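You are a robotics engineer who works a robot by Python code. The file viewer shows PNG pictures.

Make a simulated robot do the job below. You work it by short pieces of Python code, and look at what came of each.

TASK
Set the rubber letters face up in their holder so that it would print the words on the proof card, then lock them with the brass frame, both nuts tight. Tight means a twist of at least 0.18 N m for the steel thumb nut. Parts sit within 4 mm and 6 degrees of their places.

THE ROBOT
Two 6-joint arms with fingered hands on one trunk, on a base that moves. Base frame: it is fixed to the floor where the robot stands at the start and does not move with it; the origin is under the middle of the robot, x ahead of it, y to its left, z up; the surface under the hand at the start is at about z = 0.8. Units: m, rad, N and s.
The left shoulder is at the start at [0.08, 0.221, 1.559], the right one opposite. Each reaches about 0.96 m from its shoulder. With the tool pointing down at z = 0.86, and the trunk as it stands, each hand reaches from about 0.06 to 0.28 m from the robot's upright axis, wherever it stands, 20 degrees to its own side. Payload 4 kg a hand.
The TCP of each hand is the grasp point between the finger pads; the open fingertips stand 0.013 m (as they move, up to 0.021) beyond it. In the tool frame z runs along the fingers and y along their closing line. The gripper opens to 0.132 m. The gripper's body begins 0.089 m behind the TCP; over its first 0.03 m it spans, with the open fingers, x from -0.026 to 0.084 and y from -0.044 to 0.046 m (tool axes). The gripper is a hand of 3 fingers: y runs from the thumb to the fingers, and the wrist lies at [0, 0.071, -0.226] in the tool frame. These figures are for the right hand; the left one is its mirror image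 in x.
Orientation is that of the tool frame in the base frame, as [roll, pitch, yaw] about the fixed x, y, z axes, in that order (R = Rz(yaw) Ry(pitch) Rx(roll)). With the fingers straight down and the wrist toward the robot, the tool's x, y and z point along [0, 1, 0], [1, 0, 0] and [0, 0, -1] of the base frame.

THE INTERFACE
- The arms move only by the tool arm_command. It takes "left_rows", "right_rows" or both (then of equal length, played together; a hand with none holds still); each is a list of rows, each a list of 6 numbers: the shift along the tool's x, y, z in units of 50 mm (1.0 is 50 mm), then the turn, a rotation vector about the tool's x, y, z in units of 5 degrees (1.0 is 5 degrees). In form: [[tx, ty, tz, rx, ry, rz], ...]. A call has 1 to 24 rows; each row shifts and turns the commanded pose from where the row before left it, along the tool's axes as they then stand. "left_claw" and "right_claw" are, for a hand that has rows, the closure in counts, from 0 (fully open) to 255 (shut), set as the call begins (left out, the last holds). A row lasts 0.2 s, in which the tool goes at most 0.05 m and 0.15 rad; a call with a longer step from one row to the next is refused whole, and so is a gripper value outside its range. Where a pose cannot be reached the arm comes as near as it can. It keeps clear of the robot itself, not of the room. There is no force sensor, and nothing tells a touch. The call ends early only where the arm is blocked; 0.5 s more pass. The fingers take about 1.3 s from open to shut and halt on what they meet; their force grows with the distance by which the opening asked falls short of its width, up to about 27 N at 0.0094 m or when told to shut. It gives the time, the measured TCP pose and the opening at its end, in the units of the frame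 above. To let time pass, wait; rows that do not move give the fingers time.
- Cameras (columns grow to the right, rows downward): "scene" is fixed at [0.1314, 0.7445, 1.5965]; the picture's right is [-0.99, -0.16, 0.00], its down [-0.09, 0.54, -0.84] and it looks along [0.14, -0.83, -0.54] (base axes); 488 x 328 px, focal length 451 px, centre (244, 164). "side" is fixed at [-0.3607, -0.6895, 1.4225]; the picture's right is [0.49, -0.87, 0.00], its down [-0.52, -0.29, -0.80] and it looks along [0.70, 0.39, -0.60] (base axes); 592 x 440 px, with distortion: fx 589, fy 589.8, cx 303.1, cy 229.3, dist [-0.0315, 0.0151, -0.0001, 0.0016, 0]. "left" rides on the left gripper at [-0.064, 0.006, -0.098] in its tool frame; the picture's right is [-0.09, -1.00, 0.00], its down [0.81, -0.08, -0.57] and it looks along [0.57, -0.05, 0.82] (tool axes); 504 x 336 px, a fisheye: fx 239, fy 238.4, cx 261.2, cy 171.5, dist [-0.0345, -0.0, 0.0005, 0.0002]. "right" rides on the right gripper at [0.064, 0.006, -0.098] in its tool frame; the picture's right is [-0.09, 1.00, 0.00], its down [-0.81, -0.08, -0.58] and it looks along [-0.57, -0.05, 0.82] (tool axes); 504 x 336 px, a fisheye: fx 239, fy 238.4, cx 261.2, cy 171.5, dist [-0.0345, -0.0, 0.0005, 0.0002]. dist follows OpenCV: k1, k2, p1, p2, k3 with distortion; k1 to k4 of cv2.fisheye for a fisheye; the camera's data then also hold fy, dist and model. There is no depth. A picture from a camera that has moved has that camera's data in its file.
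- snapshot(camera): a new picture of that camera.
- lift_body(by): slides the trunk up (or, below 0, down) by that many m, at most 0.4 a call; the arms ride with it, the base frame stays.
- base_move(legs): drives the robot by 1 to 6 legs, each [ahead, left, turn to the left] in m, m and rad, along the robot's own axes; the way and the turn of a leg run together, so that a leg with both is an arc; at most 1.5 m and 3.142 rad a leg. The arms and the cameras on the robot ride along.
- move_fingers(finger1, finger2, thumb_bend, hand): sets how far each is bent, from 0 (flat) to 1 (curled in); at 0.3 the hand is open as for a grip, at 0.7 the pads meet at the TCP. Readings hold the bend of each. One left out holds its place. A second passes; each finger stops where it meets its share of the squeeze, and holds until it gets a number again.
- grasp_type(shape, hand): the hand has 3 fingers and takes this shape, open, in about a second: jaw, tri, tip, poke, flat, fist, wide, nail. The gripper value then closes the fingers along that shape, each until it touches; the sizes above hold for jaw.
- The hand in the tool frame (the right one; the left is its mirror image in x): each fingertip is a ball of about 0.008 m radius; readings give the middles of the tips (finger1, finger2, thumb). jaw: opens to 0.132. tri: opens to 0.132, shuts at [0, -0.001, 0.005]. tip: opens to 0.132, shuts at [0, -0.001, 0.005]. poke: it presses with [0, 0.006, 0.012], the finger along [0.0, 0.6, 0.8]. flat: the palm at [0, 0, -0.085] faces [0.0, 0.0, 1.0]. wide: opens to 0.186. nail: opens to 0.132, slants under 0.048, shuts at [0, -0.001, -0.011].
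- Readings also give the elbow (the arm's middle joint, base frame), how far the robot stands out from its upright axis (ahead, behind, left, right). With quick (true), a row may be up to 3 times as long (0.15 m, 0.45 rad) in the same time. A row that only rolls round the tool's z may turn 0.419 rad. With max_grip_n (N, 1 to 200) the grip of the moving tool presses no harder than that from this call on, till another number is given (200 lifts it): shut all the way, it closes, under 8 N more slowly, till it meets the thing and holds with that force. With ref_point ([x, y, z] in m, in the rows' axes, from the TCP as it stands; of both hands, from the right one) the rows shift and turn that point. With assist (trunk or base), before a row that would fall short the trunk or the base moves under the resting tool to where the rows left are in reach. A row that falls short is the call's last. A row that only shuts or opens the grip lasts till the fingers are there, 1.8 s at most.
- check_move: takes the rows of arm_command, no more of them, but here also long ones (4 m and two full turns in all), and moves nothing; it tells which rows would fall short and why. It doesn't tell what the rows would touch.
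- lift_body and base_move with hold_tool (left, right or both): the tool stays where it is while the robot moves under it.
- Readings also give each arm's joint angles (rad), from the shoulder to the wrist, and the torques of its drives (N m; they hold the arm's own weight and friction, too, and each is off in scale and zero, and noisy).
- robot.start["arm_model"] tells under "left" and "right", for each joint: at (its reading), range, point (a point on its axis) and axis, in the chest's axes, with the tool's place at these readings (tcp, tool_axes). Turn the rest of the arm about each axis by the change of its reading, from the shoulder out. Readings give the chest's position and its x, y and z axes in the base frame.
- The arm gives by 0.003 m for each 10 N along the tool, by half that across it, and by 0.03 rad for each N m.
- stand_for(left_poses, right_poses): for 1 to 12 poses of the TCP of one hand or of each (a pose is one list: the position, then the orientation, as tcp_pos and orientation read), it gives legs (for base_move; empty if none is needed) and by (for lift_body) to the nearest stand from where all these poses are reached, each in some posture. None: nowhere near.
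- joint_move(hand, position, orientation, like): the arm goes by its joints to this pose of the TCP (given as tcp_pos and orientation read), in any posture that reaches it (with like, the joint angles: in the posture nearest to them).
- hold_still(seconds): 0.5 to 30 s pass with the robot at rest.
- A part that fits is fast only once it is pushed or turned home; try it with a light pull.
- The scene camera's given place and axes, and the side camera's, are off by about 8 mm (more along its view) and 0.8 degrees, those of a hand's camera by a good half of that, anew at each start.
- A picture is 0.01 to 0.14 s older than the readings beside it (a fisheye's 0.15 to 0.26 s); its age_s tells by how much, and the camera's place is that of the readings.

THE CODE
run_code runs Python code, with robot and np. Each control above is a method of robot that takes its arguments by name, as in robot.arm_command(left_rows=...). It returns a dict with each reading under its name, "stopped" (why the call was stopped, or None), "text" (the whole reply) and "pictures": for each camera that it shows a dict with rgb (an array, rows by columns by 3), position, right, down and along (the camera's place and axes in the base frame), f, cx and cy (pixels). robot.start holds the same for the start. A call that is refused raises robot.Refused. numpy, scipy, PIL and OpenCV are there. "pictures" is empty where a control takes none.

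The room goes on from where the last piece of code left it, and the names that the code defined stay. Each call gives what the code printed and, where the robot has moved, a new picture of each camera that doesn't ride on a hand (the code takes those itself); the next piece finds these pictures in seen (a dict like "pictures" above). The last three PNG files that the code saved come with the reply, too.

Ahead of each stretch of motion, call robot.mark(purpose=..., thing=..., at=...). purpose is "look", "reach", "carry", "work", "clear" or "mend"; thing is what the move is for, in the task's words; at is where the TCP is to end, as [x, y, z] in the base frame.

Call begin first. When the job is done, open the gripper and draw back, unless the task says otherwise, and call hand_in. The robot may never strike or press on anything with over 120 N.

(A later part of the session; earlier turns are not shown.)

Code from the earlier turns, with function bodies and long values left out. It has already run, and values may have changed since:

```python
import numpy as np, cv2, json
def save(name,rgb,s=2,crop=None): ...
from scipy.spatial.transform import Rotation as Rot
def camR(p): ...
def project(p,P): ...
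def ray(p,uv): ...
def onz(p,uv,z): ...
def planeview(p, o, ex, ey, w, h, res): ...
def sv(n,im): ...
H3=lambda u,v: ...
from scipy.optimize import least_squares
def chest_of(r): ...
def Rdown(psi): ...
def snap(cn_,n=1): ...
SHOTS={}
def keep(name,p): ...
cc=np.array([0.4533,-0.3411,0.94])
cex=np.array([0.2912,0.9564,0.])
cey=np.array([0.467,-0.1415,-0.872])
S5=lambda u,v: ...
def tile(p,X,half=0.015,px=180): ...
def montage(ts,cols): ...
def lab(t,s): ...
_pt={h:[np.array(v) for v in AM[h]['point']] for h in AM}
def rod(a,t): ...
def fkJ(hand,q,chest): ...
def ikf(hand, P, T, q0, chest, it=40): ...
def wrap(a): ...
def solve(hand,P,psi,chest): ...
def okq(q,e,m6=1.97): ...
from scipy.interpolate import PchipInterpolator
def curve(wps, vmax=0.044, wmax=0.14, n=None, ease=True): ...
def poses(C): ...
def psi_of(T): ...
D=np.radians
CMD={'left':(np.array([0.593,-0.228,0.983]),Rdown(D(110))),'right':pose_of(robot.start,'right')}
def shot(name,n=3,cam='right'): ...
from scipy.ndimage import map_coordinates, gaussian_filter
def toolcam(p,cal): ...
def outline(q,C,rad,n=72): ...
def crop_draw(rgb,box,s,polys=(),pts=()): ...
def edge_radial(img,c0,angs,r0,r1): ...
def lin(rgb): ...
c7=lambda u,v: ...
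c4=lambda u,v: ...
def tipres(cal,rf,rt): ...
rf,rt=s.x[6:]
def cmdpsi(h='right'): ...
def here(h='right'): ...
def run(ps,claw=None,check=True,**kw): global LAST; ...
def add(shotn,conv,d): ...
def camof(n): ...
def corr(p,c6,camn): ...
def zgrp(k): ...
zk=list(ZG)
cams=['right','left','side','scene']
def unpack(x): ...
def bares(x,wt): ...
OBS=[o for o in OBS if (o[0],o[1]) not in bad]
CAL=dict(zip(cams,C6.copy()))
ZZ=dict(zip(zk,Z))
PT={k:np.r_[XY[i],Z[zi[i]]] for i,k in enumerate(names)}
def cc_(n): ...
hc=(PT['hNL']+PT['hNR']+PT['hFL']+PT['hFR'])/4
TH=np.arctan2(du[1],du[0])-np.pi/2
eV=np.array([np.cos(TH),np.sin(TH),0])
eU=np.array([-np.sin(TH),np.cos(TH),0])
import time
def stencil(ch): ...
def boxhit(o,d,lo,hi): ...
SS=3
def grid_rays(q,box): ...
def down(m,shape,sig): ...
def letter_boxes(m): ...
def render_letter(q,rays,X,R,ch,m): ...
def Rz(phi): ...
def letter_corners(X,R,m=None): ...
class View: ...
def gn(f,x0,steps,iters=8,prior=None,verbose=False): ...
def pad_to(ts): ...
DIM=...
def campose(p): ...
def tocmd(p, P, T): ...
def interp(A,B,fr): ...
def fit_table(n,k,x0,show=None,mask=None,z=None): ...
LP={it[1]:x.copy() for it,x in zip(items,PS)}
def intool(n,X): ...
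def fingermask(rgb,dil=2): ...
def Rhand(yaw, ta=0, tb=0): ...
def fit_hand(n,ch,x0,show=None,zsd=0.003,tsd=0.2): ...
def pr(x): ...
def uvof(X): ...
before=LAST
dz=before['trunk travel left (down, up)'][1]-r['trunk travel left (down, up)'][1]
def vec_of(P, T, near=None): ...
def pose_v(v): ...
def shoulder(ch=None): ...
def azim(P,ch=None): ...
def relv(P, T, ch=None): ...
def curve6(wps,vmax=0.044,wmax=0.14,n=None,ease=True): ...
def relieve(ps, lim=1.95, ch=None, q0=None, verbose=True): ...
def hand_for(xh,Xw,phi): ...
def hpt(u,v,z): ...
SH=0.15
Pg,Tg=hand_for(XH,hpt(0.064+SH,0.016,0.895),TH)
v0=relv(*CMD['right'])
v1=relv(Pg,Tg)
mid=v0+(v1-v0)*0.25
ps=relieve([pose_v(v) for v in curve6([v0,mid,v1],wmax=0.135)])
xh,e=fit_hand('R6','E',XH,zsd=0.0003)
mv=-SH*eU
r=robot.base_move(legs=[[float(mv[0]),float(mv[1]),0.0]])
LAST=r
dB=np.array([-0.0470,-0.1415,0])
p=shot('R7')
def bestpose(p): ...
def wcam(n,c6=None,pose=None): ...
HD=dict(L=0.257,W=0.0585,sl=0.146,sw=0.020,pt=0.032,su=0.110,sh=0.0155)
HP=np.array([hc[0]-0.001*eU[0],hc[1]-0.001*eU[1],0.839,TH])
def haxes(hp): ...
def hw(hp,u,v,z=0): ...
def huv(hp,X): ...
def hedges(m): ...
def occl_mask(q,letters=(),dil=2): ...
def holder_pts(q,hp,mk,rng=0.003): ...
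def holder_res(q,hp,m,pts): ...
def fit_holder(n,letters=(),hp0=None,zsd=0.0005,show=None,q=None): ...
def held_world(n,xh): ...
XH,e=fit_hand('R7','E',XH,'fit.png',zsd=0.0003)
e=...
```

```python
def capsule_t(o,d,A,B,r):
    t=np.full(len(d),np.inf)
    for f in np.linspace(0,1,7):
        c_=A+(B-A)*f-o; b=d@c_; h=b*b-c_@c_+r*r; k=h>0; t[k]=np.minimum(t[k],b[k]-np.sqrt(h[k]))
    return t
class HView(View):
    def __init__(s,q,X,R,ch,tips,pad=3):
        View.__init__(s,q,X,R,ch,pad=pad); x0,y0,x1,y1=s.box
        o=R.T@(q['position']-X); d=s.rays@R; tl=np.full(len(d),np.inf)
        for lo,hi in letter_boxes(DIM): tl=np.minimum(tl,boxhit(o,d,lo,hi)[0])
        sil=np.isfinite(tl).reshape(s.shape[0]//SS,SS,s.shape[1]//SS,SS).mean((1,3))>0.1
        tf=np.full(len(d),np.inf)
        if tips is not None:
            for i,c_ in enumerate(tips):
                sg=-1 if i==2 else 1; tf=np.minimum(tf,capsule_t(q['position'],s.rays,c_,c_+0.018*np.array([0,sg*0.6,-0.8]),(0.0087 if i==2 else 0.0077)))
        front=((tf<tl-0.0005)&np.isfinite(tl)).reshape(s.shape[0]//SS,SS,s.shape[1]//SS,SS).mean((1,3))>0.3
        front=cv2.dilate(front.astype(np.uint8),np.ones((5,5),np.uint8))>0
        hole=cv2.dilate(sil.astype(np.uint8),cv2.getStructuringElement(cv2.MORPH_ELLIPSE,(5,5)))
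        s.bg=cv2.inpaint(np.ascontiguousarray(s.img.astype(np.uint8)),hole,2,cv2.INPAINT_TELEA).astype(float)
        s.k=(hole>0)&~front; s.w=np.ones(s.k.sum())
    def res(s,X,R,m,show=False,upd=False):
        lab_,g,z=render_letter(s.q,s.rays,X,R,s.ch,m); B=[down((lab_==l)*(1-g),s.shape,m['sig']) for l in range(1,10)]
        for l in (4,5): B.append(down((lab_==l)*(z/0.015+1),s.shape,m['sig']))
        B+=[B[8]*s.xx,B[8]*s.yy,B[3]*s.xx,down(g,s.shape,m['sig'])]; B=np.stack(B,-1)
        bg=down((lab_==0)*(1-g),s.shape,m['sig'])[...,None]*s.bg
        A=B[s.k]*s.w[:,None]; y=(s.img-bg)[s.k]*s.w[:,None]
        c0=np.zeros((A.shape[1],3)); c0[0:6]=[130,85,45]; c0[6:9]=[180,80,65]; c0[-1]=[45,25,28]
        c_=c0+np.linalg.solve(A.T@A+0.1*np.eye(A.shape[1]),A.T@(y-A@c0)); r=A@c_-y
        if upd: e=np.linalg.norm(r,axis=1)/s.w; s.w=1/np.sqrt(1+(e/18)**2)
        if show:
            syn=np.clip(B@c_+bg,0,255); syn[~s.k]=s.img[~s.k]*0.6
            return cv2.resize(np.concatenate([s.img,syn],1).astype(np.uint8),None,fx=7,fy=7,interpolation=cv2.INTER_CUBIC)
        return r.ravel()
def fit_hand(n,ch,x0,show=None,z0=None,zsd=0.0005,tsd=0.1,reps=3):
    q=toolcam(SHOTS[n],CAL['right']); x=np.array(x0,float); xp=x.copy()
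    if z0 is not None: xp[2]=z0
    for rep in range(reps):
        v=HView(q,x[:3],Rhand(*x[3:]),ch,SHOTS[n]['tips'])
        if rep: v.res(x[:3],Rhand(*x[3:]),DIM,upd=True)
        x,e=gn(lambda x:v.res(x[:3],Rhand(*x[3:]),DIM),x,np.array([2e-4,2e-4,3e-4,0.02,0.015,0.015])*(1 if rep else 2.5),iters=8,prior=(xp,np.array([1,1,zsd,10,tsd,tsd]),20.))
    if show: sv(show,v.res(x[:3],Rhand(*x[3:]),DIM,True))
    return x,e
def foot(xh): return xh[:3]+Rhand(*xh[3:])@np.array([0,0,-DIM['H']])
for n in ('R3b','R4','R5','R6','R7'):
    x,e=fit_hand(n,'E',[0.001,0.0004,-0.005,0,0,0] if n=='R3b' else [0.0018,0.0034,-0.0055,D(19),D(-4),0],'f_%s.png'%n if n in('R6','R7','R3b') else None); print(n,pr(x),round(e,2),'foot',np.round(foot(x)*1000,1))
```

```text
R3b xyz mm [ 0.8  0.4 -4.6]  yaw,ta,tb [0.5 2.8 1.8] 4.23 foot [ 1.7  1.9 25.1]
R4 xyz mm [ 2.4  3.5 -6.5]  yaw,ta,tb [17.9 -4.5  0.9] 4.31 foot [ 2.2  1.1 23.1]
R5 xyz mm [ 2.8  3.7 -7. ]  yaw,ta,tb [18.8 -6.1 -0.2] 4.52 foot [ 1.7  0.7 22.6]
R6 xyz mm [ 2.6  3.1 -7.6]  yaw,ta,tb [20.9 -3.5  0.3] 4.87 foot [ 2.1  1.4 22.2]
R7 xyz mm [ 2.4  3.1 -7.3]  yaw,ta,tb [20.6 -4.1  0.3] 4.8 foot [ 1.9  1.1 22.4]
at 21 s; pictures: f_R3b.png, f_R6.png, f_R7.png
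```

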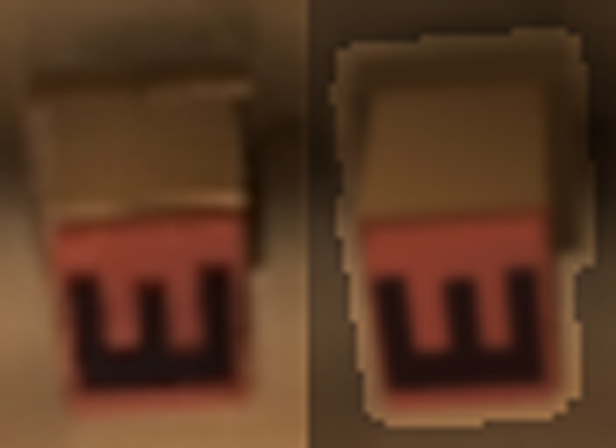

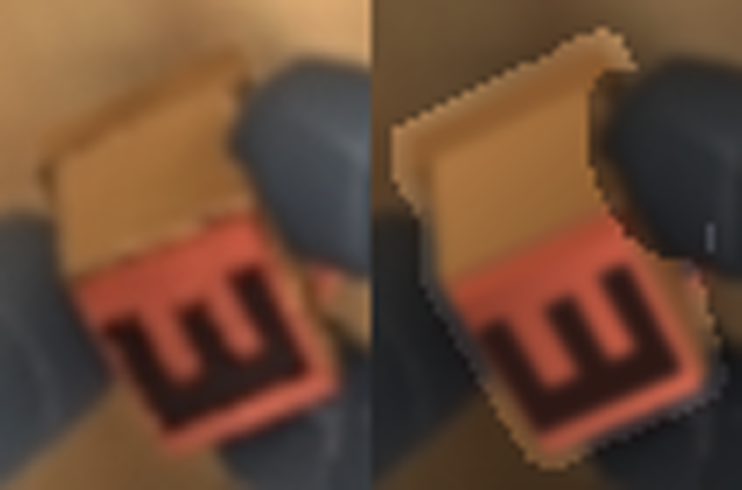

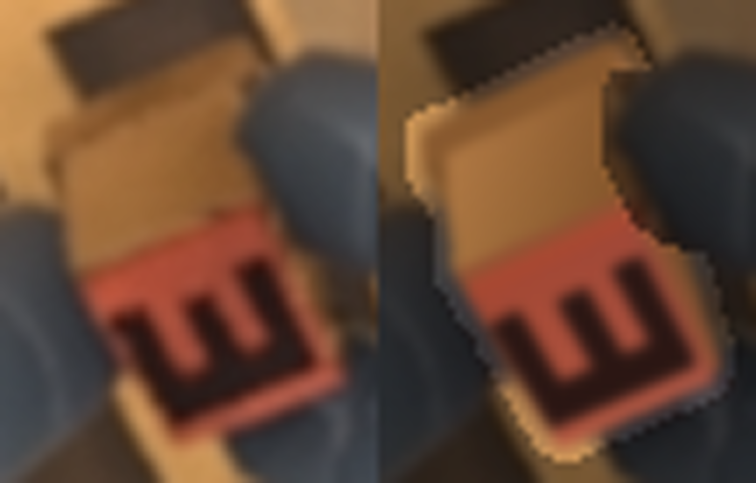

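```python
def fit_table(n,k,x0,show=None,z=None,q=None,others=()):
    z=z or ZZ['g']; x=np.array(x0,float); q=q or wcam(n); mk=occl_mask(q,others,1)
    for rep in range(2):
        v=View(q,np.r_[x[:2],z],Rz(x[2]),k[0],mask=mk,pad=3)
        x,e=gn(lambda x:v.res(np.r_[x[:2],z],Rz(x[2]),DIM),x,[2e-4,2e-4,0.02] if rep else [6e-4,6e-4,0.06])
    if show: sv(show,v.res(np.r_[x[:2],z],Rz(x[2]),DIM,True))
    return x,e
LP['A1']=np.r_[PT['gA1'][:2],D(80)]
FOBS=[]
for n,k in [('R2','E1'),('R3b','E1'),('R2','F'),('R2','M1'),('R1','R'),('R1','P'),('R1','E2'),('R1','F'),('R0b','A3'),('R0b','E4'),('R0b','H1'),('R6','F'),('R7','A1')]:
    x,e=fit_table(n,k,LP[k]); print(n,k,np.round(x[:2],4),round(np.degrees(x[2]),1),round(e,1)); FOBS.append((n,'g'+k,project(wcam(n),np.r_[x[:2],ZZ['g']])[0]))
    if k=='A1': LP[k]=x
c47=lambda u,v:(130+(u+.5)/4-.5,(v+.5)/4-.5)
OBS=[o for o in OBS if (o[0],o[1]) not in {(a_,b_) for a_,b_,_ in FOBS}]+FOBS
add('R7',c47,dict(sL=(344,330),hNL=(160,307),hFL=(467,148),sR=(741,1069))); add('R6',c47,dict(sL=(664,938),hNL=(520,891)))
HSH=['R1','R6','R7']
def bundle(tipw=1.0):
    global CAL,PT,ZZ,HP,HD
    names=sorted({k for _,k,_ in OBS}); shotsU=sorted({n for n,_,_ in OBS}|set(HSH)); RS=[n for n in shotsU if n[0]=='R']
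    by={n:([names.index(k) for m,k,_ in OBS if m==n],np.array([uv for m,_,uv in OBS if m==n])) for n in shotsU}
    zi=np.array([zk.index(zgrp(k)) for k in names]); BP={n:bestpose(SHOTS[n]) for n in RS}; hk=['sl','sw','pt']
    n1=24; n2=n1+len(zk); n3=n2+2*len(names); n4=n3+6*len(RS)
    def f(x):
        C6=x[:n1].reshape(4,6); Z=x[n1:n2]; X=np.c_[x[n2:n3].reshape(-1,2),Z[zi]]; dP=x[n3:n4].reshape(-1,6); hp=np.r_[x[n4:n4+2],Z[zk.index('h')],x[n4+2]]; m=dict(HD,**dict(zip(hk,x[n4+3:]))); o=[]
        for n in shotsU:
            ii,uv=by[n]
            if n in RS: d=dP[RS.index(n)]; q=wcam(n,C6[0],(BP[n][0]+d[:3],rod(d[3:]/(np.linalg.norm(d[3:])+1e-12),np.linalg.norm(d[3:]))@BP[n][1]))
            else: q=corr(SHOTS[n],C6[cams.index(camof(n))],camof(n))
            if len(ii): o.append(((project(q,X[ii])-uv)/0.5).ravel())
            if n in HSH:
                pts=SHOTS[n]['hpts']; dist=np.linalg.norm(onz(q,pts[:,1:],hp[2])-q['position'],axis=1); o.append(holder_res(q,hp,m,pts)/(dist/239*0.6))
        o.append((C6/np.array([[.005]*3+[.008]*3]*2+[[.009]*3+[.014]*3]*2)).ravel()); o.append((dP/np.array([.0005]*3+[.002]*3)).ravel())
        o.append(tipw*tipres(C6[0],rf,rt)/0.002)
        return np.concatenate(o)
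    x0=np.r_[np.array([CAL[c_] for c_ in cams]).ravel(),[ZZ[k] for k in zk],np.array([PT[k][:2] for k in names]).ravel(),np.zeros(6*len(RS)),HP[[0,1,3]],[HD[k] for k in hk]]
    s=least_squares(f,x0,loss='soft_l1',f_scale=1.5,x_scale=0.001,max_nfev=15); x=s.x
    sd=np.sqrt(np.diag(np.linalg.inv(s.jac.T@s.jac)))
    out=dict(CAL=dict(zip(cams,x[:n1].reshape(4,6).copy())),ZZ=dict(zip(zk,x[n1:n2])),PT={k:np.r_[x[n2+2*i:n2+2*i+2],x[n1+zi[i]]] for i,k in enumerate(names)},HP=np.r_[x[n4:n4+2],x[n1+zk.index('h')],x[n4+2]],HD=dict(HD,**dict(zip(hk,x[n4+3:]))))
    print('cal',np.round(x[:6]*1000,1),'sd',np.round(sd[:6]*1000,1),'cost',round(s.cost,1)); print({k:round(float(v),4) for k,v in out['ZZ'].items()},np.round(out['HP'][:3],4),round(np.degrees(out['HP'][3]),2),np.round(x[n4+3:]*1000,2))
    print({n:np.round(d*1000,1).tolist() for n,d in zip(RS,x[n3:n4].reshape(-1,6))})
    return out
t0=time.time(); o0=bundle(0.0); o1=bundle(1.0); print(time.time()-t0)
```

```text
R2 E1 [ 0.4797 -0.0032] 76.2 4.6
R3b E1 [ 0.4779 -0.0021] 75.9 6.4
R2 F [ 0.4098 -0.1119] -19.9 6.1
R2 M1 [ 0.3928 -0.1671] -11.1 7.5
R1 R [ 0.2954 -0.3153] 177.7 6.3
R1 P [ 0.397  -0.3442] 140.5 6.2
R1 E2 [ 0.327  -0.1036] -150.2 6.1
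R1 F [ 0.41   -0.1112] -16.9 6.6
R0b A3 [ 0.2835 -0.6598] -128.9 5.1
R0b E4 [ 0.2502 -0.5667] -23.4 6.1
R0b H1 [ 0.1879 -0.5461] 84.6 5.8
R6 F [ 0.409  -0.1133] -18.8 6.8
R7 A1 [ 0.3361 -0.2362] 71.4 5.9
cal [ 4.6 -2.7 -4.1  3.8  9.3 -2.2] sd [0.4 0.5 3.4 1.6 1.9 1.6] cost 68.6
{'g': 0.8366, 'cb': 0.809, 'b': 0.8078, 'f': 0.8119, 'h': 0.8359, 's': 0.8503, 'n': 0.8201} [ 0.2502 -0.2775  0.8359] -18.26 [144.56  20.34  31.9 ]
{'R0b': [0.3, -0.0, -0.1, -0.2, -0.5, -1.3], 'R1': [0.1, 0.0, -0.7, -1.7, 0.1, -2.8], 'R2': [-0.5, 0.3, -0.2, -0.8, 0.7, 0.3], 'R3b': [0.4, -0.5, 0.4, 0.0, 0.0, 0.0], 'R6': [0.3, 1.4, 0.1, -1.0, -1.0, 3.5], 'R7': [-0.6, -0.5, 0.5, -0.3, -0.0, 0.3]}
cal [ 4.8 -2.5 -7.8  3.9  9.2 -2. ] sd [0.4 0.4 0.6 1.6 1.9 1.5] cost 70.0
{'g': 0.8402, 'cb': 0.8127, 'b': 0.8114, 'f': 0.8156, 'h': 0.8395, 's': 0.8539, 'n': 0.8238} [ 0.2502 -0.2774  0.8395] -18.25 [144.57  20.34  31.9 ]
{'R0b': [0.2, -0.1, -0.1, -0.2, -0.4, -1.3], 'R1': [0.1, -0.0, -0.7, -1.7, 0.0, -2.8], 'R2': [-0.5, 0.3, -0.2, -0.8, 0.7, 0.2], 'R3b': [0.5, -0.5, 0.4, 0.0, 0.0, 0.0], 'R6': [0.3, 1.5, 0.1, -1.0, -1.1, 3.5], 'R7': [-0.6, -0.5, 0.5, -0.3, -0.1, 0.3]}
22.641793727874756
at 21 s; pictures: none, as the robot has not moved
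```

```python
CAL,ZZ,PT,HP,HD=[o1[k] for k in ('CAL','ZZ','PT','HP','HD')]; TH=HP[3]; eU,eV=haxes(HP); hc=HP[:3].copy()
PLACED={}
def placed_world(): return [(hw(HP,u,v,z),Rz(HP[3]+a_)) for (u,v,z,a_) in PLACED.values()]
def measure(n,ch,x0,z0=None,show=True):
    xh,e=fit_hand(n,ch,x0,'fit.png' if show else None,z0=z0)
    hp,eh,cnt=fit_holder(n,[held_world(n,xh)]+placed_world(),zsd=0.0003,show='hold.png' if show else None)
    X,R=held_world(n,xh); F=huv(hp,X+R@np.array([0,0,-DIM['H']])); a_,b_=haxes(hp)
    print(n,pr(xh),'e %.1f'%e,'| holder d',np.round(huv(HP,hp[:3])*1000,1),round(np.degrees(hp[3]-HP[3]),2),'e %.2f'%(eh*1000),cnt,'\n   foot uvz',np.round(F*1000,1),'top',np.round(huv(hp,X)*1000,1),'yaw %.1f'%np.degrees(wrap(np.arctan2(R[1,1],R[0,1])-hp[3])),'lean u,v',np.round(np.degrees([R[:,2]@a_,R[:,2]@b_]),1))
    return xh,hp
def tocmd(p,P,T):
    Pm,Tm=bestpose(p); Pc,Tc=p['cmd']; return Pc+(np.array(P)-Pm),(T@Tm.T)@Tc
def aim(n,xh,hp,u,v,zfoot,yaw=0.):
    return tocmd(SHOTS[n],*hand_for(xh,hw(hp,u,v,zfoot+DIM['H']),hp[3]+yaw))
XH,hp=measure('R7','E',[0.002,0.0031,-0.0065,D(20.7),D(-3.8),0],z0=-0.006,show=False)
G=aim('R7',XH,hp,0.061,0.016,0.003)
run(interp(CMD['right'],G,[(0.8,0.5),(1,0.9),(1,1)]))
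shot('R8'); XH,hp=measure('R8','E',XH,z0=-0.006)
keep('side8',snap('side',4)); save('side.png',SHOTS['side8']['rgb'],8,(185,160,305,260))
```

```text
R7 xyz mm [ 2.9  3.  -8.1]  yaw,ta,tb [20.7 -4.1 -0.1] e 4.9 | holder d [ 0.7  0.4 -0.5] 0.0 e 0.13 [19 26  8  8 38 36  8  8] 
   foot uvz [66.8 15.3 29.5] top [67.1 14.8 59.3] yaw 2.5 lean u,v [ 0.6 -0.9]
t 22.3 stopped None cmd [ 0.2802 -0.2251  0.8626] -38.8 err mm [ 1.2 -1.1  2.3] deg [ 0.08  0.06 -0.28] w 0.0115 q [-0.328, -0.162, 0.0, 1.501, 0.539, -1.674, 0.962] trunk 0.001
R8 xyz mm [ 2.7  3.  -7.8]  yaw,ta,tb [20.3 -4.2  0.5] e 4.8 | holder d [-1.5  0.2 -2.6] -0.11 e 0.13 [20 32  8  8 37 38  8  8] 
   foot uvz [61.6 16.4  5.9] top [61.3 16.4 35.7] yaw -0.4 lean u,v [-0.7  0.1]
at 22 s; pictures: scene, side, fit.png, hold.png, side.png
```

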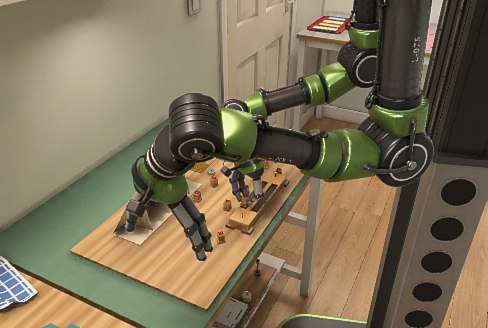

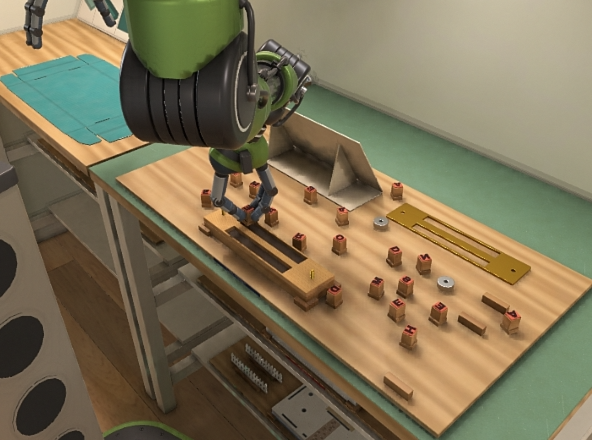

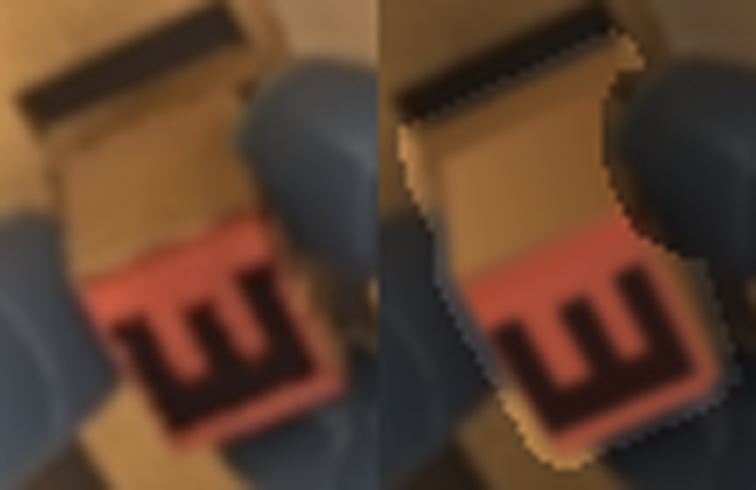

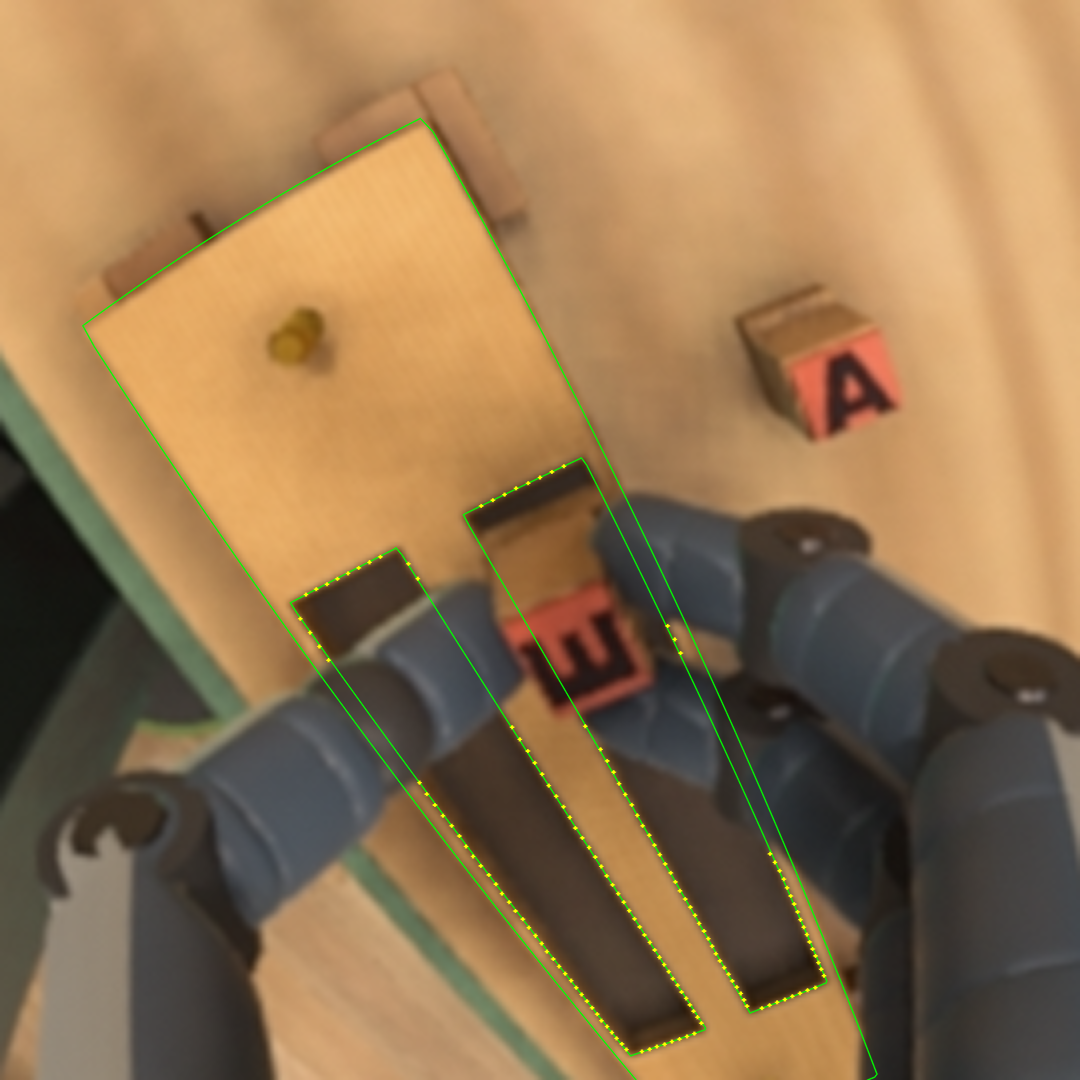

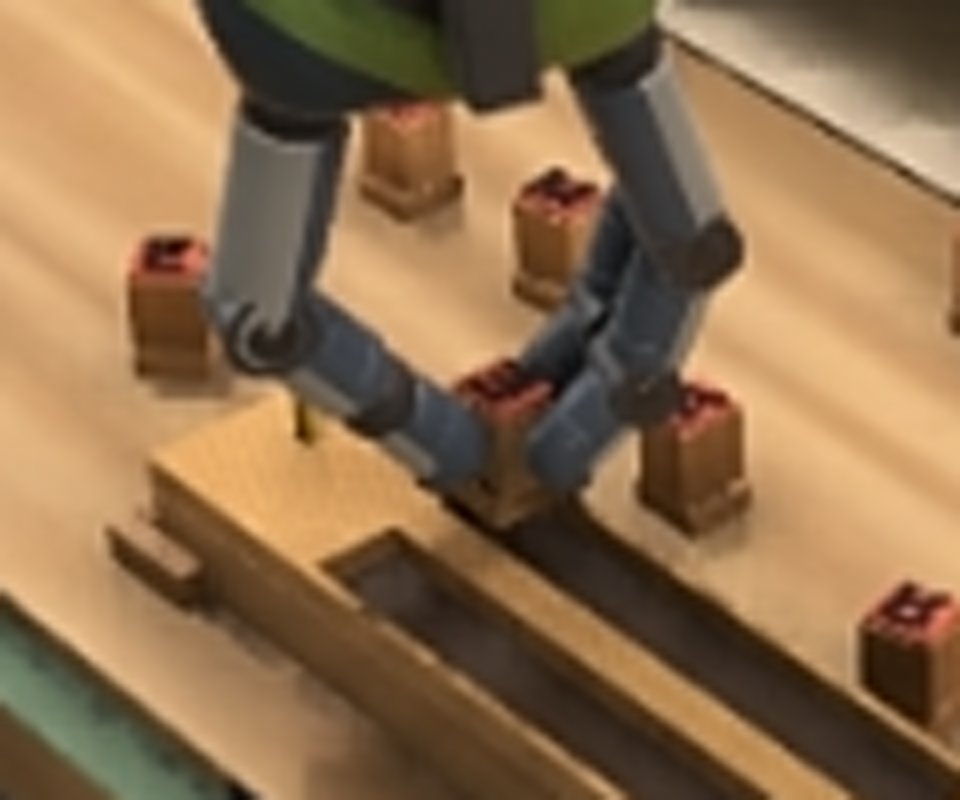

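```python
shot('R8b'); print(SHOTS['R8b']['position'],SHOTS['R8']['position'],SHOTS['R8b']['age_s'])
XH,hp=measure('R8b','E',XH,z0=-0.006,show=False)
r=robot.hold_still(seconds=0.5); print(r['time_s'],r['right_tcp_pos'],LAST['right_tcp_pos']); LAST=r
shot('R8c'); print(SHOTS['R8c']['position']); XH,hp=measure('R8c','E',XH,z0=-0.006,show=False)
```

```text
[ 0.3191 -0.1787  0.9633] [ 0.3191 -0.1787  0.9633] 0.24
R8b xyz mm [ 2.7  3.  -7.8]  yaw,ta,tb [20.4 -4.2  0.6] e 4.9 | holder d [-1.5  0.1 -2.6] -0.11 e 0.13 [20 32  8  8 37 38  8  8] 
   foot uvz [61.7 16.4  6. ] top [61.3 16.5 35.7] yaw -0.3 lean u,v [-0.8  0. ]
22.8 [0.2812, -0.2263, 0.8646] [0.2814, -0.2262, 0.8649]
[ 0.3189 -0.1788  0.963 ]
R8c xyz mm [ 2.4  3.  -7.4]  yaw,ta,tb [20.2 -4.4  0.9] e 4.9 | holder d [-0.9  0.7  0.1] 0.15 e 0.15 [20 31  8  8 38 38  8  8] 
   foot uvz [60.7 15.8  2.5] top [60.1 15.9 32.3] yaw -0.7 lean u,v [-1.2  0.2]
at 23 s; pictures: scene, side
```

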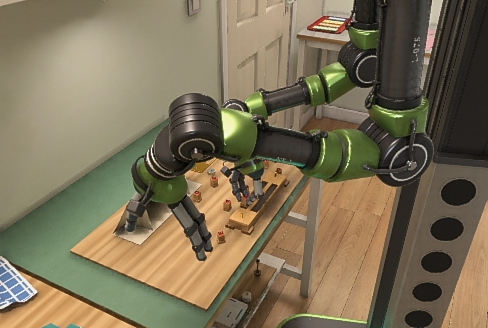

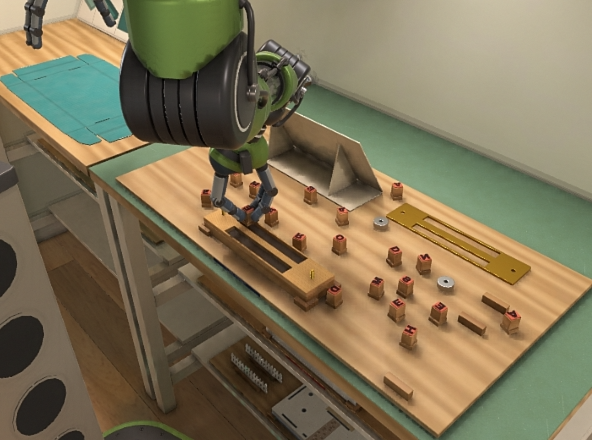

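```python
G1=aim('R8c',XH,hp,0.061,0.016,-0.002); G2=aim('R8c',XH,hp,0.0615,0.016,-0.005); G3=aim('R8c',XH,hp,0.0630,0.016,-0.0058)
run([G1,G2,G3,G3,G3])
shot('R9'); XH,hp=measure('R9','E',XH,z0=-0.006)
keep('side9',snap('side',4)); save('side.png',SHOTS['side9']['rgb'],8,(185,160,305,260))
```

```text
t 23.9 stopped None cmd [ 0.2811 -0.2226  0.8543] -38.0 err mm [ 0.6 -0.5  1.2] deg [ 0.22  0.27 -0.05] w 0.0115 q [-0.351, -0.141, 0.0, 1.457, 0.525, -1.66, 0.963] trunk 0.001
R9 xyz mm [ 2.2  3.  -7. ]  yaw,ta,tb [20.6 -5.  -0.4] e 4.7 | holder d [-0.1  0.8 -0.7] 0.05 e 0.18 [24 35  0  8 38 38  8  8] 
   foot uvz [62.1 14.9 -5.7] top [62.9 15.3 24.1] yaw 0.7 lean u,v [1.4 0.8]
at 24 s; pictures: scene, side, fit.png, hold.png, side.png
```

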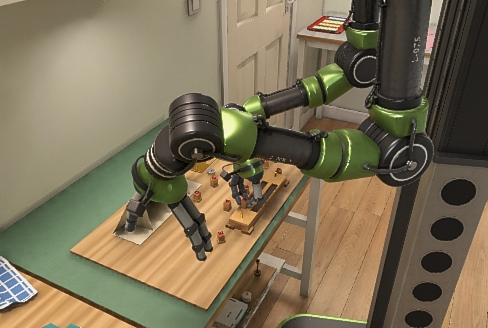

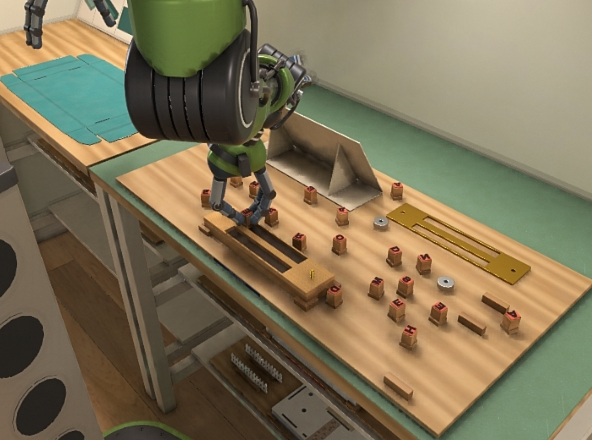

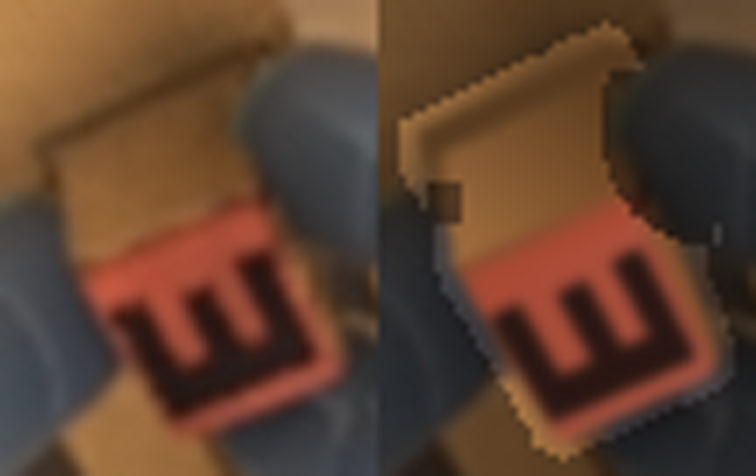

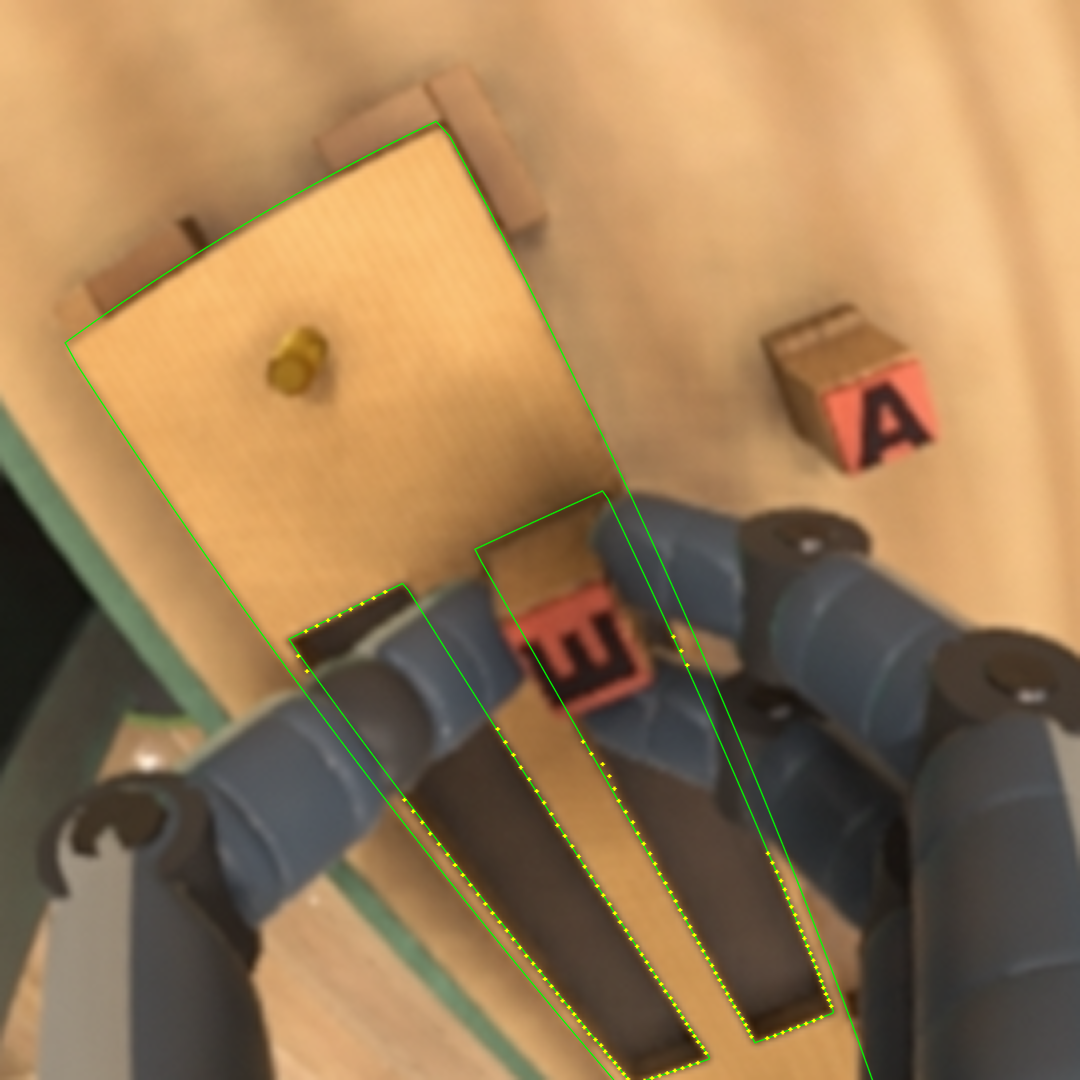

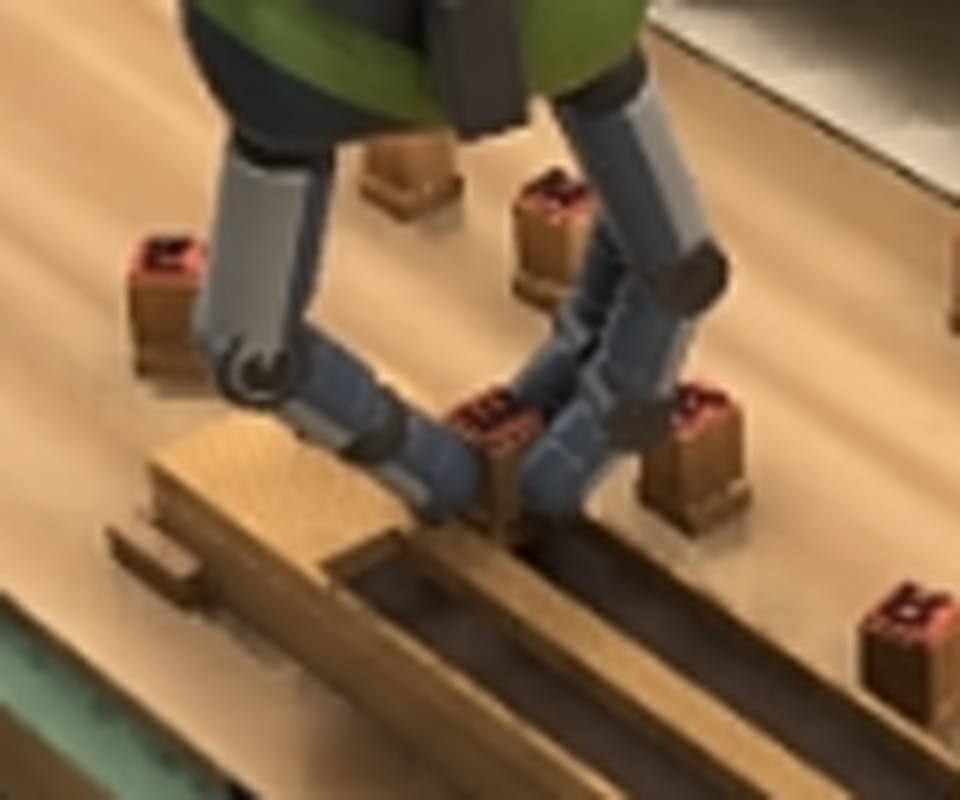

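```python
def on_toolplane(q,uv,P,T,x):
    d=ray(q,uv)@T; o=T.T@(q['position']-P); t=(x-o[0])/d[:,0]; return o+d*t[:,None]
c8=lambda u,v:(185+(u+.5)/8-.5,160+(v+.5)/8-.5)
P,T=bestpose(SHOTS['R9']); q=cc_('side9')
print('thumb',np.round(on_toolplane(q,[c8(445,482),c8(378,438),c8(262,372),c8(285,160)],P,T,0)*1000,1))
print('f2',np.round(on_toolplane(q,[c8(553,485),c8(640,420),c8(690,272),c8(600,95)],P,T,-0.012)*1000,1))
qt=toolcam(SHOTS['R9'],CAL['right']); I=np.eye(3); O=np.zeros(3)
print('hand cam f1 knuckles',np.round(on_toolplane(qt,[c47(810,545),c47(1030,680)],O,I,0.0215)*1000,1),'thumb',np.round(on_toolplane(qt,[c47(122,825)],O,I,0.0105)*1000,1))
qt=toolcam(SHOTS['R1'],CAL['right'])
print('bend .6 f1',np.round(on_toolplane(qt,[H3(1052,400),H3(1210,515)],O,I,0.0215)*1000,1),'thumb',np.round(on_toolplane(qt,[H3(432,635)],O,I,0.0105)*1000,1))
print('bend .3 f1',np.round(on_toolplane(qt,[H3(1228,412),H3(1283,530)],O,I,0.0215)*1000,1),'thumb',np.round(on_toolplane(qt,[H3(383,648)],O,I,0.0105)*1000,1))
print(LAST['right_fingertips'])
for k in sorted(PT):
    if k[0] in 'gnf': print(k,np.round(huv(HP,PT[k])[:2]*1000),end='; ')
sv('a.png',planeview(cc_('side9'),P+T@np.array([-0.012,-0.07,-0.10]),T[:,1],T[:,2],0.14,0.14,0.00015))
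```

```text
thumb [[  0.  -11.6   4.1]
 [  0.  -23.8 -11.8]
 [  0.  -44.6 -35.9]
 [  0.  -32.3 -82.8]]
f2 [[-12.    8.    3.6]
 [-12.   28.2  -6. ]
 [-12.   42.6 -38.4]
 [-12.   28.8 -85.4]]
hand cam f1 knuckles [[ 21.5  28.8 -16.4]
 [ 21.5  43.  -43.7]] thumb [[ 10.5 -43.5 -41.7]]
bend .6 f1 [[ 21.5  37.9 -14.6]
 [ 21.5  49.  -45.5]] thumb [[ 10.5 -50.4 -44.7]]
bend .3 f1 [[ 21.5  66.4 -20.5]
 [ 21.5  58.1 -49.8]] thumb [[ 10.5 -57.9 -47.3]]
[[0.0127, 0.0135, 0.0045], [-0.0127, 0.0107, 0.0041], [-0.0001, -0.0121, 0.004]]
fFL [-56. 286.]; fFR [-306.  290.]; fNL [-55. 232.]; fNR [-305.  234.]; fhL [-72. 258.]; fhR [-292.  263.]; gA1 [65. 68.]; gA2 [-28. 291.]; gA3 [-353.  152.]; gB [ 69. 165.]; gD1 [-149.  141.]; gD2 [-149.    7.]; gE1 [332. 131.]; gE2 [188.  19.]; gE3 [-230.   52.]; gE4 [-275.   91.]; gF [207. 100.]; gH1 [-275.   25.]; gH2 [123. 318.]; gM1 [150. 101.]; gM2 [-180.   65.]; gN [-192.  161.]; gO [-69. 100.]; gP [-17. 160.]; gR [-22.  55.]; gS [-206.  100.]; n1 [-69. 201.]; n2 [-240.  155.];
at 24 s; pictures: a.png
```

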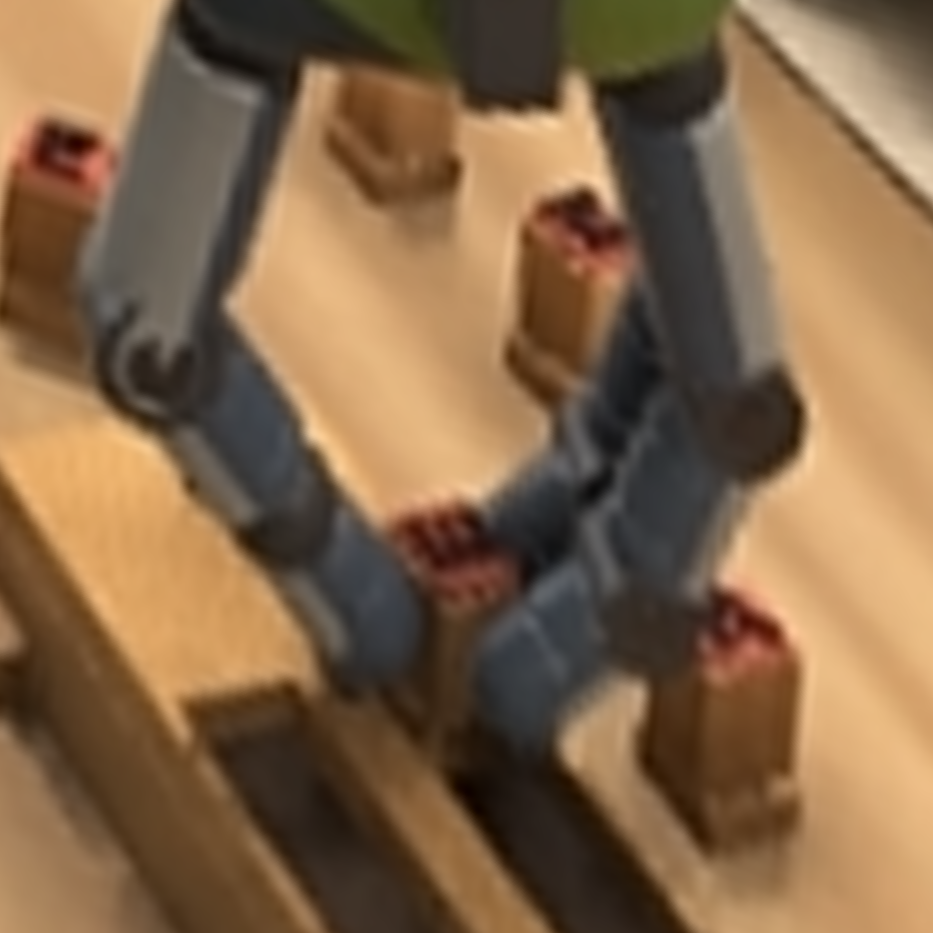

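```python
for k,ph in dict(D1=140,N=35,M2=85,E3=-115,D2=75,A2=-130,H2=25).items(): LP[k]=np.r_[PT['g'+k][:2],D(ph)]
for k in ('S','O','B'): LP[k]=np.r_[PT['g'+k][:2],0]
for k in ('E2','M1','R','P','A3','E4','H1','F'): LP[k][:2]=PT['g'+k][:2]
ts=[]
def scan_letter(n,k,q=None,cands=None):
    q=q or (wcam(n) if n[0]=='R' else cc_(n)); out=[]
    for ph in (cands if cands is not None else LP[k][2]+np.arange(4)*np.pi/2):
        x,e=fit_table(n,k,np.r_[LP[k][:2],ph],q=q); out.append((e,x))
    out.sort(key=lambda t:t[0]); x=out[0][1]; v=View(q,np.r_[x[:2],ZZ['g']],Rz(x[2]),k[0],pad=3)
    print(n,k,[(round(e,1),round(np.degrees(wrap(x[2])))) for e,x in out],np.round(out[0][1][:2],4))
    return x,v.res(np.r_[x[:2],ZZ['g']],Rz(x[2]),DIM,True)
for n,k in [('R1','M2'),('R1','D2'),('R1','E3'),('side1','D1'),('side1','N'),('L1','A2'),('L1','H2'),('R6','M1')]:
    x,t=scan_letter(n,k); ts.append(lab(t,k))
    if k!='M1': LP[k][2]=wrap(x[2])
sv('a.png',montage(pad_to(ts),3))
def finger_spheres(yf,yt=None,yf2=None):
    o=[]
    for x,y,sg,r in ((0.012,yf,1,0.0078),(-0.012,yf if yf2 is None else yf2,1,0.0078),(0,yf+0.0006 if yt is None else yt,-1,0.0088)):
        sl=D(np.interp(y,[0.012,0.025,0.074],[41,35,-18])); tip=np.array([x,sg*y,0.0047]); k1=tip+0.0235*np.array([0,sg*np.sin(sl),-np.cos(sl)])
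        k2=np.array([x,sg*np.interp(y,[0.012,0.025,0.074],[0.044,0.050,0.058]),-0.043]); k3=np.array([x,sg*0.031,-0.088])
        for A,B,r0,r1 in ((tip,k1,r,r+0.0007),(k1,k2,r+0.0012,r+0.003),(k2,k3,0.0115,0.0115)):
            for f in np.linspace(0,1,9): o.append([*(A+(B-A)*f),r0+(r1-r0)*f])
    return np.array(o)
def boxdist(Pts,X,R,lo,hi):
    L=(Pts-X)@R; return np.linalg.norm(np.maximum(np.maximum(lo-L,L-hi),0),axis=1)
GONE={'E1'}
def clearance(P,T,S_,skip=(),top=3):
    W=P+S_[:,:3]@T.T; r=S_[:,3]; o={}
    for k,x in LP.items():
        if k in GONE or k in skip: continue
        o[k]=min((boxdist(W,np.r_[x[:2],ZZ['g']],Rz(x[2]),lo,hi+[0,0,0.001*(i==2)])-r).min() for i,(lo,hi) in enumerate(letter_boxes(DIM)))-(0.002 if k in 'SOB' else 0)
    for k,(u,v,z,a_) in PLACED.items():
        if k in skip: continue
        o['@'+k]=min((boxdist(W,hw(HP,u,v,z),Rz(HP[3]+a_),lo,hi+[0,0,0.001*(i==2)])-r).min() for i,(lo,hi) in enumerate(letter_boxes(DIM)))
    o['holder']=(boxdist(W,HP[:3],Rz(HP[3]),np.array([-.1285,-.0293,-.03]),np.array([.1285,.0293,0]))-r).min()
    for s_ in (1,-1): o['stud%d'%s_]=(boxdist(W,hw(HP,s_*.11,0),Rz(HP[3]),np.array([-.003,-.003,0]),np.array([.003,.003,.015]))-r).min()
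    for k in ('n1','n2'):
        if k not in GONE and k not in skip: o[k]=(boxdist(W,PT[k],np.eye(3),np.array([-.012,-.012,-.012]),np.array([.012,.012,0]))-r).min()
    o['card']=(boxdist(W,cc,np.c_[cex,cey,np.cross(cex,cey)],np.array([-0.005,0,-0.002]),np.array([0.30,0.15,0.002]))-r).min()
    return [(k,round(float(v)*1000,1)) for k,v in sorted(o.items(),key=lambda t:t[1])[:top]]
XN=np.array([0.0023,0.0027,-0.0036,D(20.5),D(-3),0])
for k in ['D1','A1','A2','A3','M1','M2','D2','N','H1','H2','R','E2','E3','E4','P']:
    for fl in ((0,np.pi) if k[0] in 'HN' else (0,)):
        x=LP[k]; P,T=hand_for(XN,np.r_[x[:2],ZZ['g']],x[2]+fl); v=relv(P,T); rel=v[3]-azim(P)
        q,e,_=solve('right',P,v[3],chest_of(LAST))
        print(k,'psi %d rel %d'%(np.degrees(v[3]),np.degrees(rel)),'elbow %.2f j6 %.2f j7 %.2f err %.3f'%(q[3],q[5],q[6],e),clearance(P,T,finger_spheres(0.020),skip=(k,)))
```

```text
R1 M2 [(np.float64(7.7), 87), (np.float64(9.8), -94), (np.float64(9.9), 175), (np.float64(10.4), -4)] [ 0.2565 -0.4707]
R1 D2 [(np.float64(12.6), 76), (np.float64(14.1), -106), (np.float64(15.3), -15), (np.float64(15.5), 166)] [ 0.2096 -0.4228]
R1 E3 [(np.float64(4.3), -116), (np.float64(6.5), 64), (np.float64(6.7), 154), (np.float64(7.1), -25)] [ 0.2283 -0.5142]
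side1 D1 [(np.float64(13.8), 143), (np.float64(14.6), -37), (np.float64(15.0), -123), (np.float64(15.4), 55)] [ 0.3392 -0.4637]
side1 N [(np.float64(11.5), 43), (np.float64(11.7), -137), (np.float64(16.8), 138), (np.float64(17.1), -42)] [ 0.3447 -0.5107]
L1 A2 [(np.float64(14.0), -143), (np.float64(16.6), 36), (np.float64(16.7), 120), (np.float64(17.9), -60)] [ 0.5162 -0.3981]
L1 H2 [(np.float64(8.4), 24), (np.float64(8.8), -156), (np.float64(16.5), 115), (np.float64(16.7), -64)] [ 0.5912 -0.2602]
R6 M1 [(np.float64(12.3), -9), (np.float64(12.8), 172), (np.float64(13.9), 78), (np.float64(13.9), -102)] [ 0.3917 -0.1681]
D1 psi 122 rel 141 elbow 1.43 j6 -0.85 j7 -1.94 err 0.000 [('N', 9.8), ('O', 37.4), ('S', 44.2)]
A1 psi 50 rel 29 elbow 1.09 j6 -1.85 j7 -0.41 err 0.000 [('holder', 19.7), ('R', 31.6), ('M1', 41.1)]
A2 psi -163 rel -159 elbow 0.94 j6 -0.57 j7 2.39 err 0.000 [('card', 18.2), ('n1', 50.2), ('P', 81.1)]
A3 psi -149 rel -99 elbow 1.10 j6 -1.31 j7 1.32 err 0.000 [('n2', 67.1), ('E4', 72.4), ('N', 105.9)]
M1 psi -28 rel -56 elbow 0.81 j6 -1.62 j7 0.76 err 0.000 [('holder', 32.7), ('F', 36.7), ('E2', 36.9)]
M2 psi 66 rel 93 elbow 1.47 j6 -1.45 j7 -1.18 err 0.000 [('E3', 1.5), ('S', 14.1), ('holder', 28.6)]
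D2 psi 55 rel 76 elbow 1.54 j6 -1.62 j7 -0.91 err 0.000 [('holder', -8.0), ('stud-1', -4.0), ('M2', 41.1)]
N psi 22 rel 49 elbow 1.06 j6 -1.75 j7 -0.68 err 0.000 [('n2', 13.0), ('S', 16.5), ('D1', 18.9)]
N psi -157 rel -131 elbow 1.36 j6 -0.96 j7 1.79 err 0.000 [('n2', 10.2), ('S', 14.2), ('D1', 26.9)]
H1 psi 64 rel 114 elbow 1.53 j6 -1.21 j7 -1.44 err 0.000 [('E3', 7.1), ('E4', 35.7), ('S', 50.2)]
H1 psi -115 rel -65 elbow 1.42 j6 -1.69 j7 0.86 err 0.000 [('E3', 8.6), ('E4', 43.9), ('M2', 46.0)]
H2 psi 3 rel -6 elbow 0.25 j6 -1.32 j7 0.06 err 0.214 [('card', 7.2), ('B', 96.3), ('A2', 114.0)]
H2 psi 183 rel 173 elbow 0.25 j6 -0.13 j7 -2.38 err 0.041 [('card', 10.3), ('B', 106.4), ('A2', 112.3)]
R psi 156 rel 147 elbow 1.55 j6 -0.78 j7 -2.00 err 0.000 [('holder', -5.8), ('O', 27.5), ('P', 44.6)]
E2 psi 189 rel 148 elbow 1.28 j6 -0.75 j7 -2.12 err 0.000 [('holder', 30.0), ('F', 31.3), ('stud1', 41.8)]
E3 psi -136 rel -99 elbow 1.49 j6 -1.38 j7 1.25 err 0.000 [('M2', 2.6), ('H1', 11.0), ('S', 13.2)]
E4 psi -44 rel 0 elbow 1.16 j6 -1.92 j7 0.00 err 0.000 [('E3', 15.0), ('H1', 16.9), ('n2', 33.9)]
P psi 119 rel 117 elbow 1.26 j6 -1.13 j7 -1.57 err 0.000 [('n1', 20.4), ('card', 34.3), ('B', 38.3)]
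at 24 s; pictures: a.png
```

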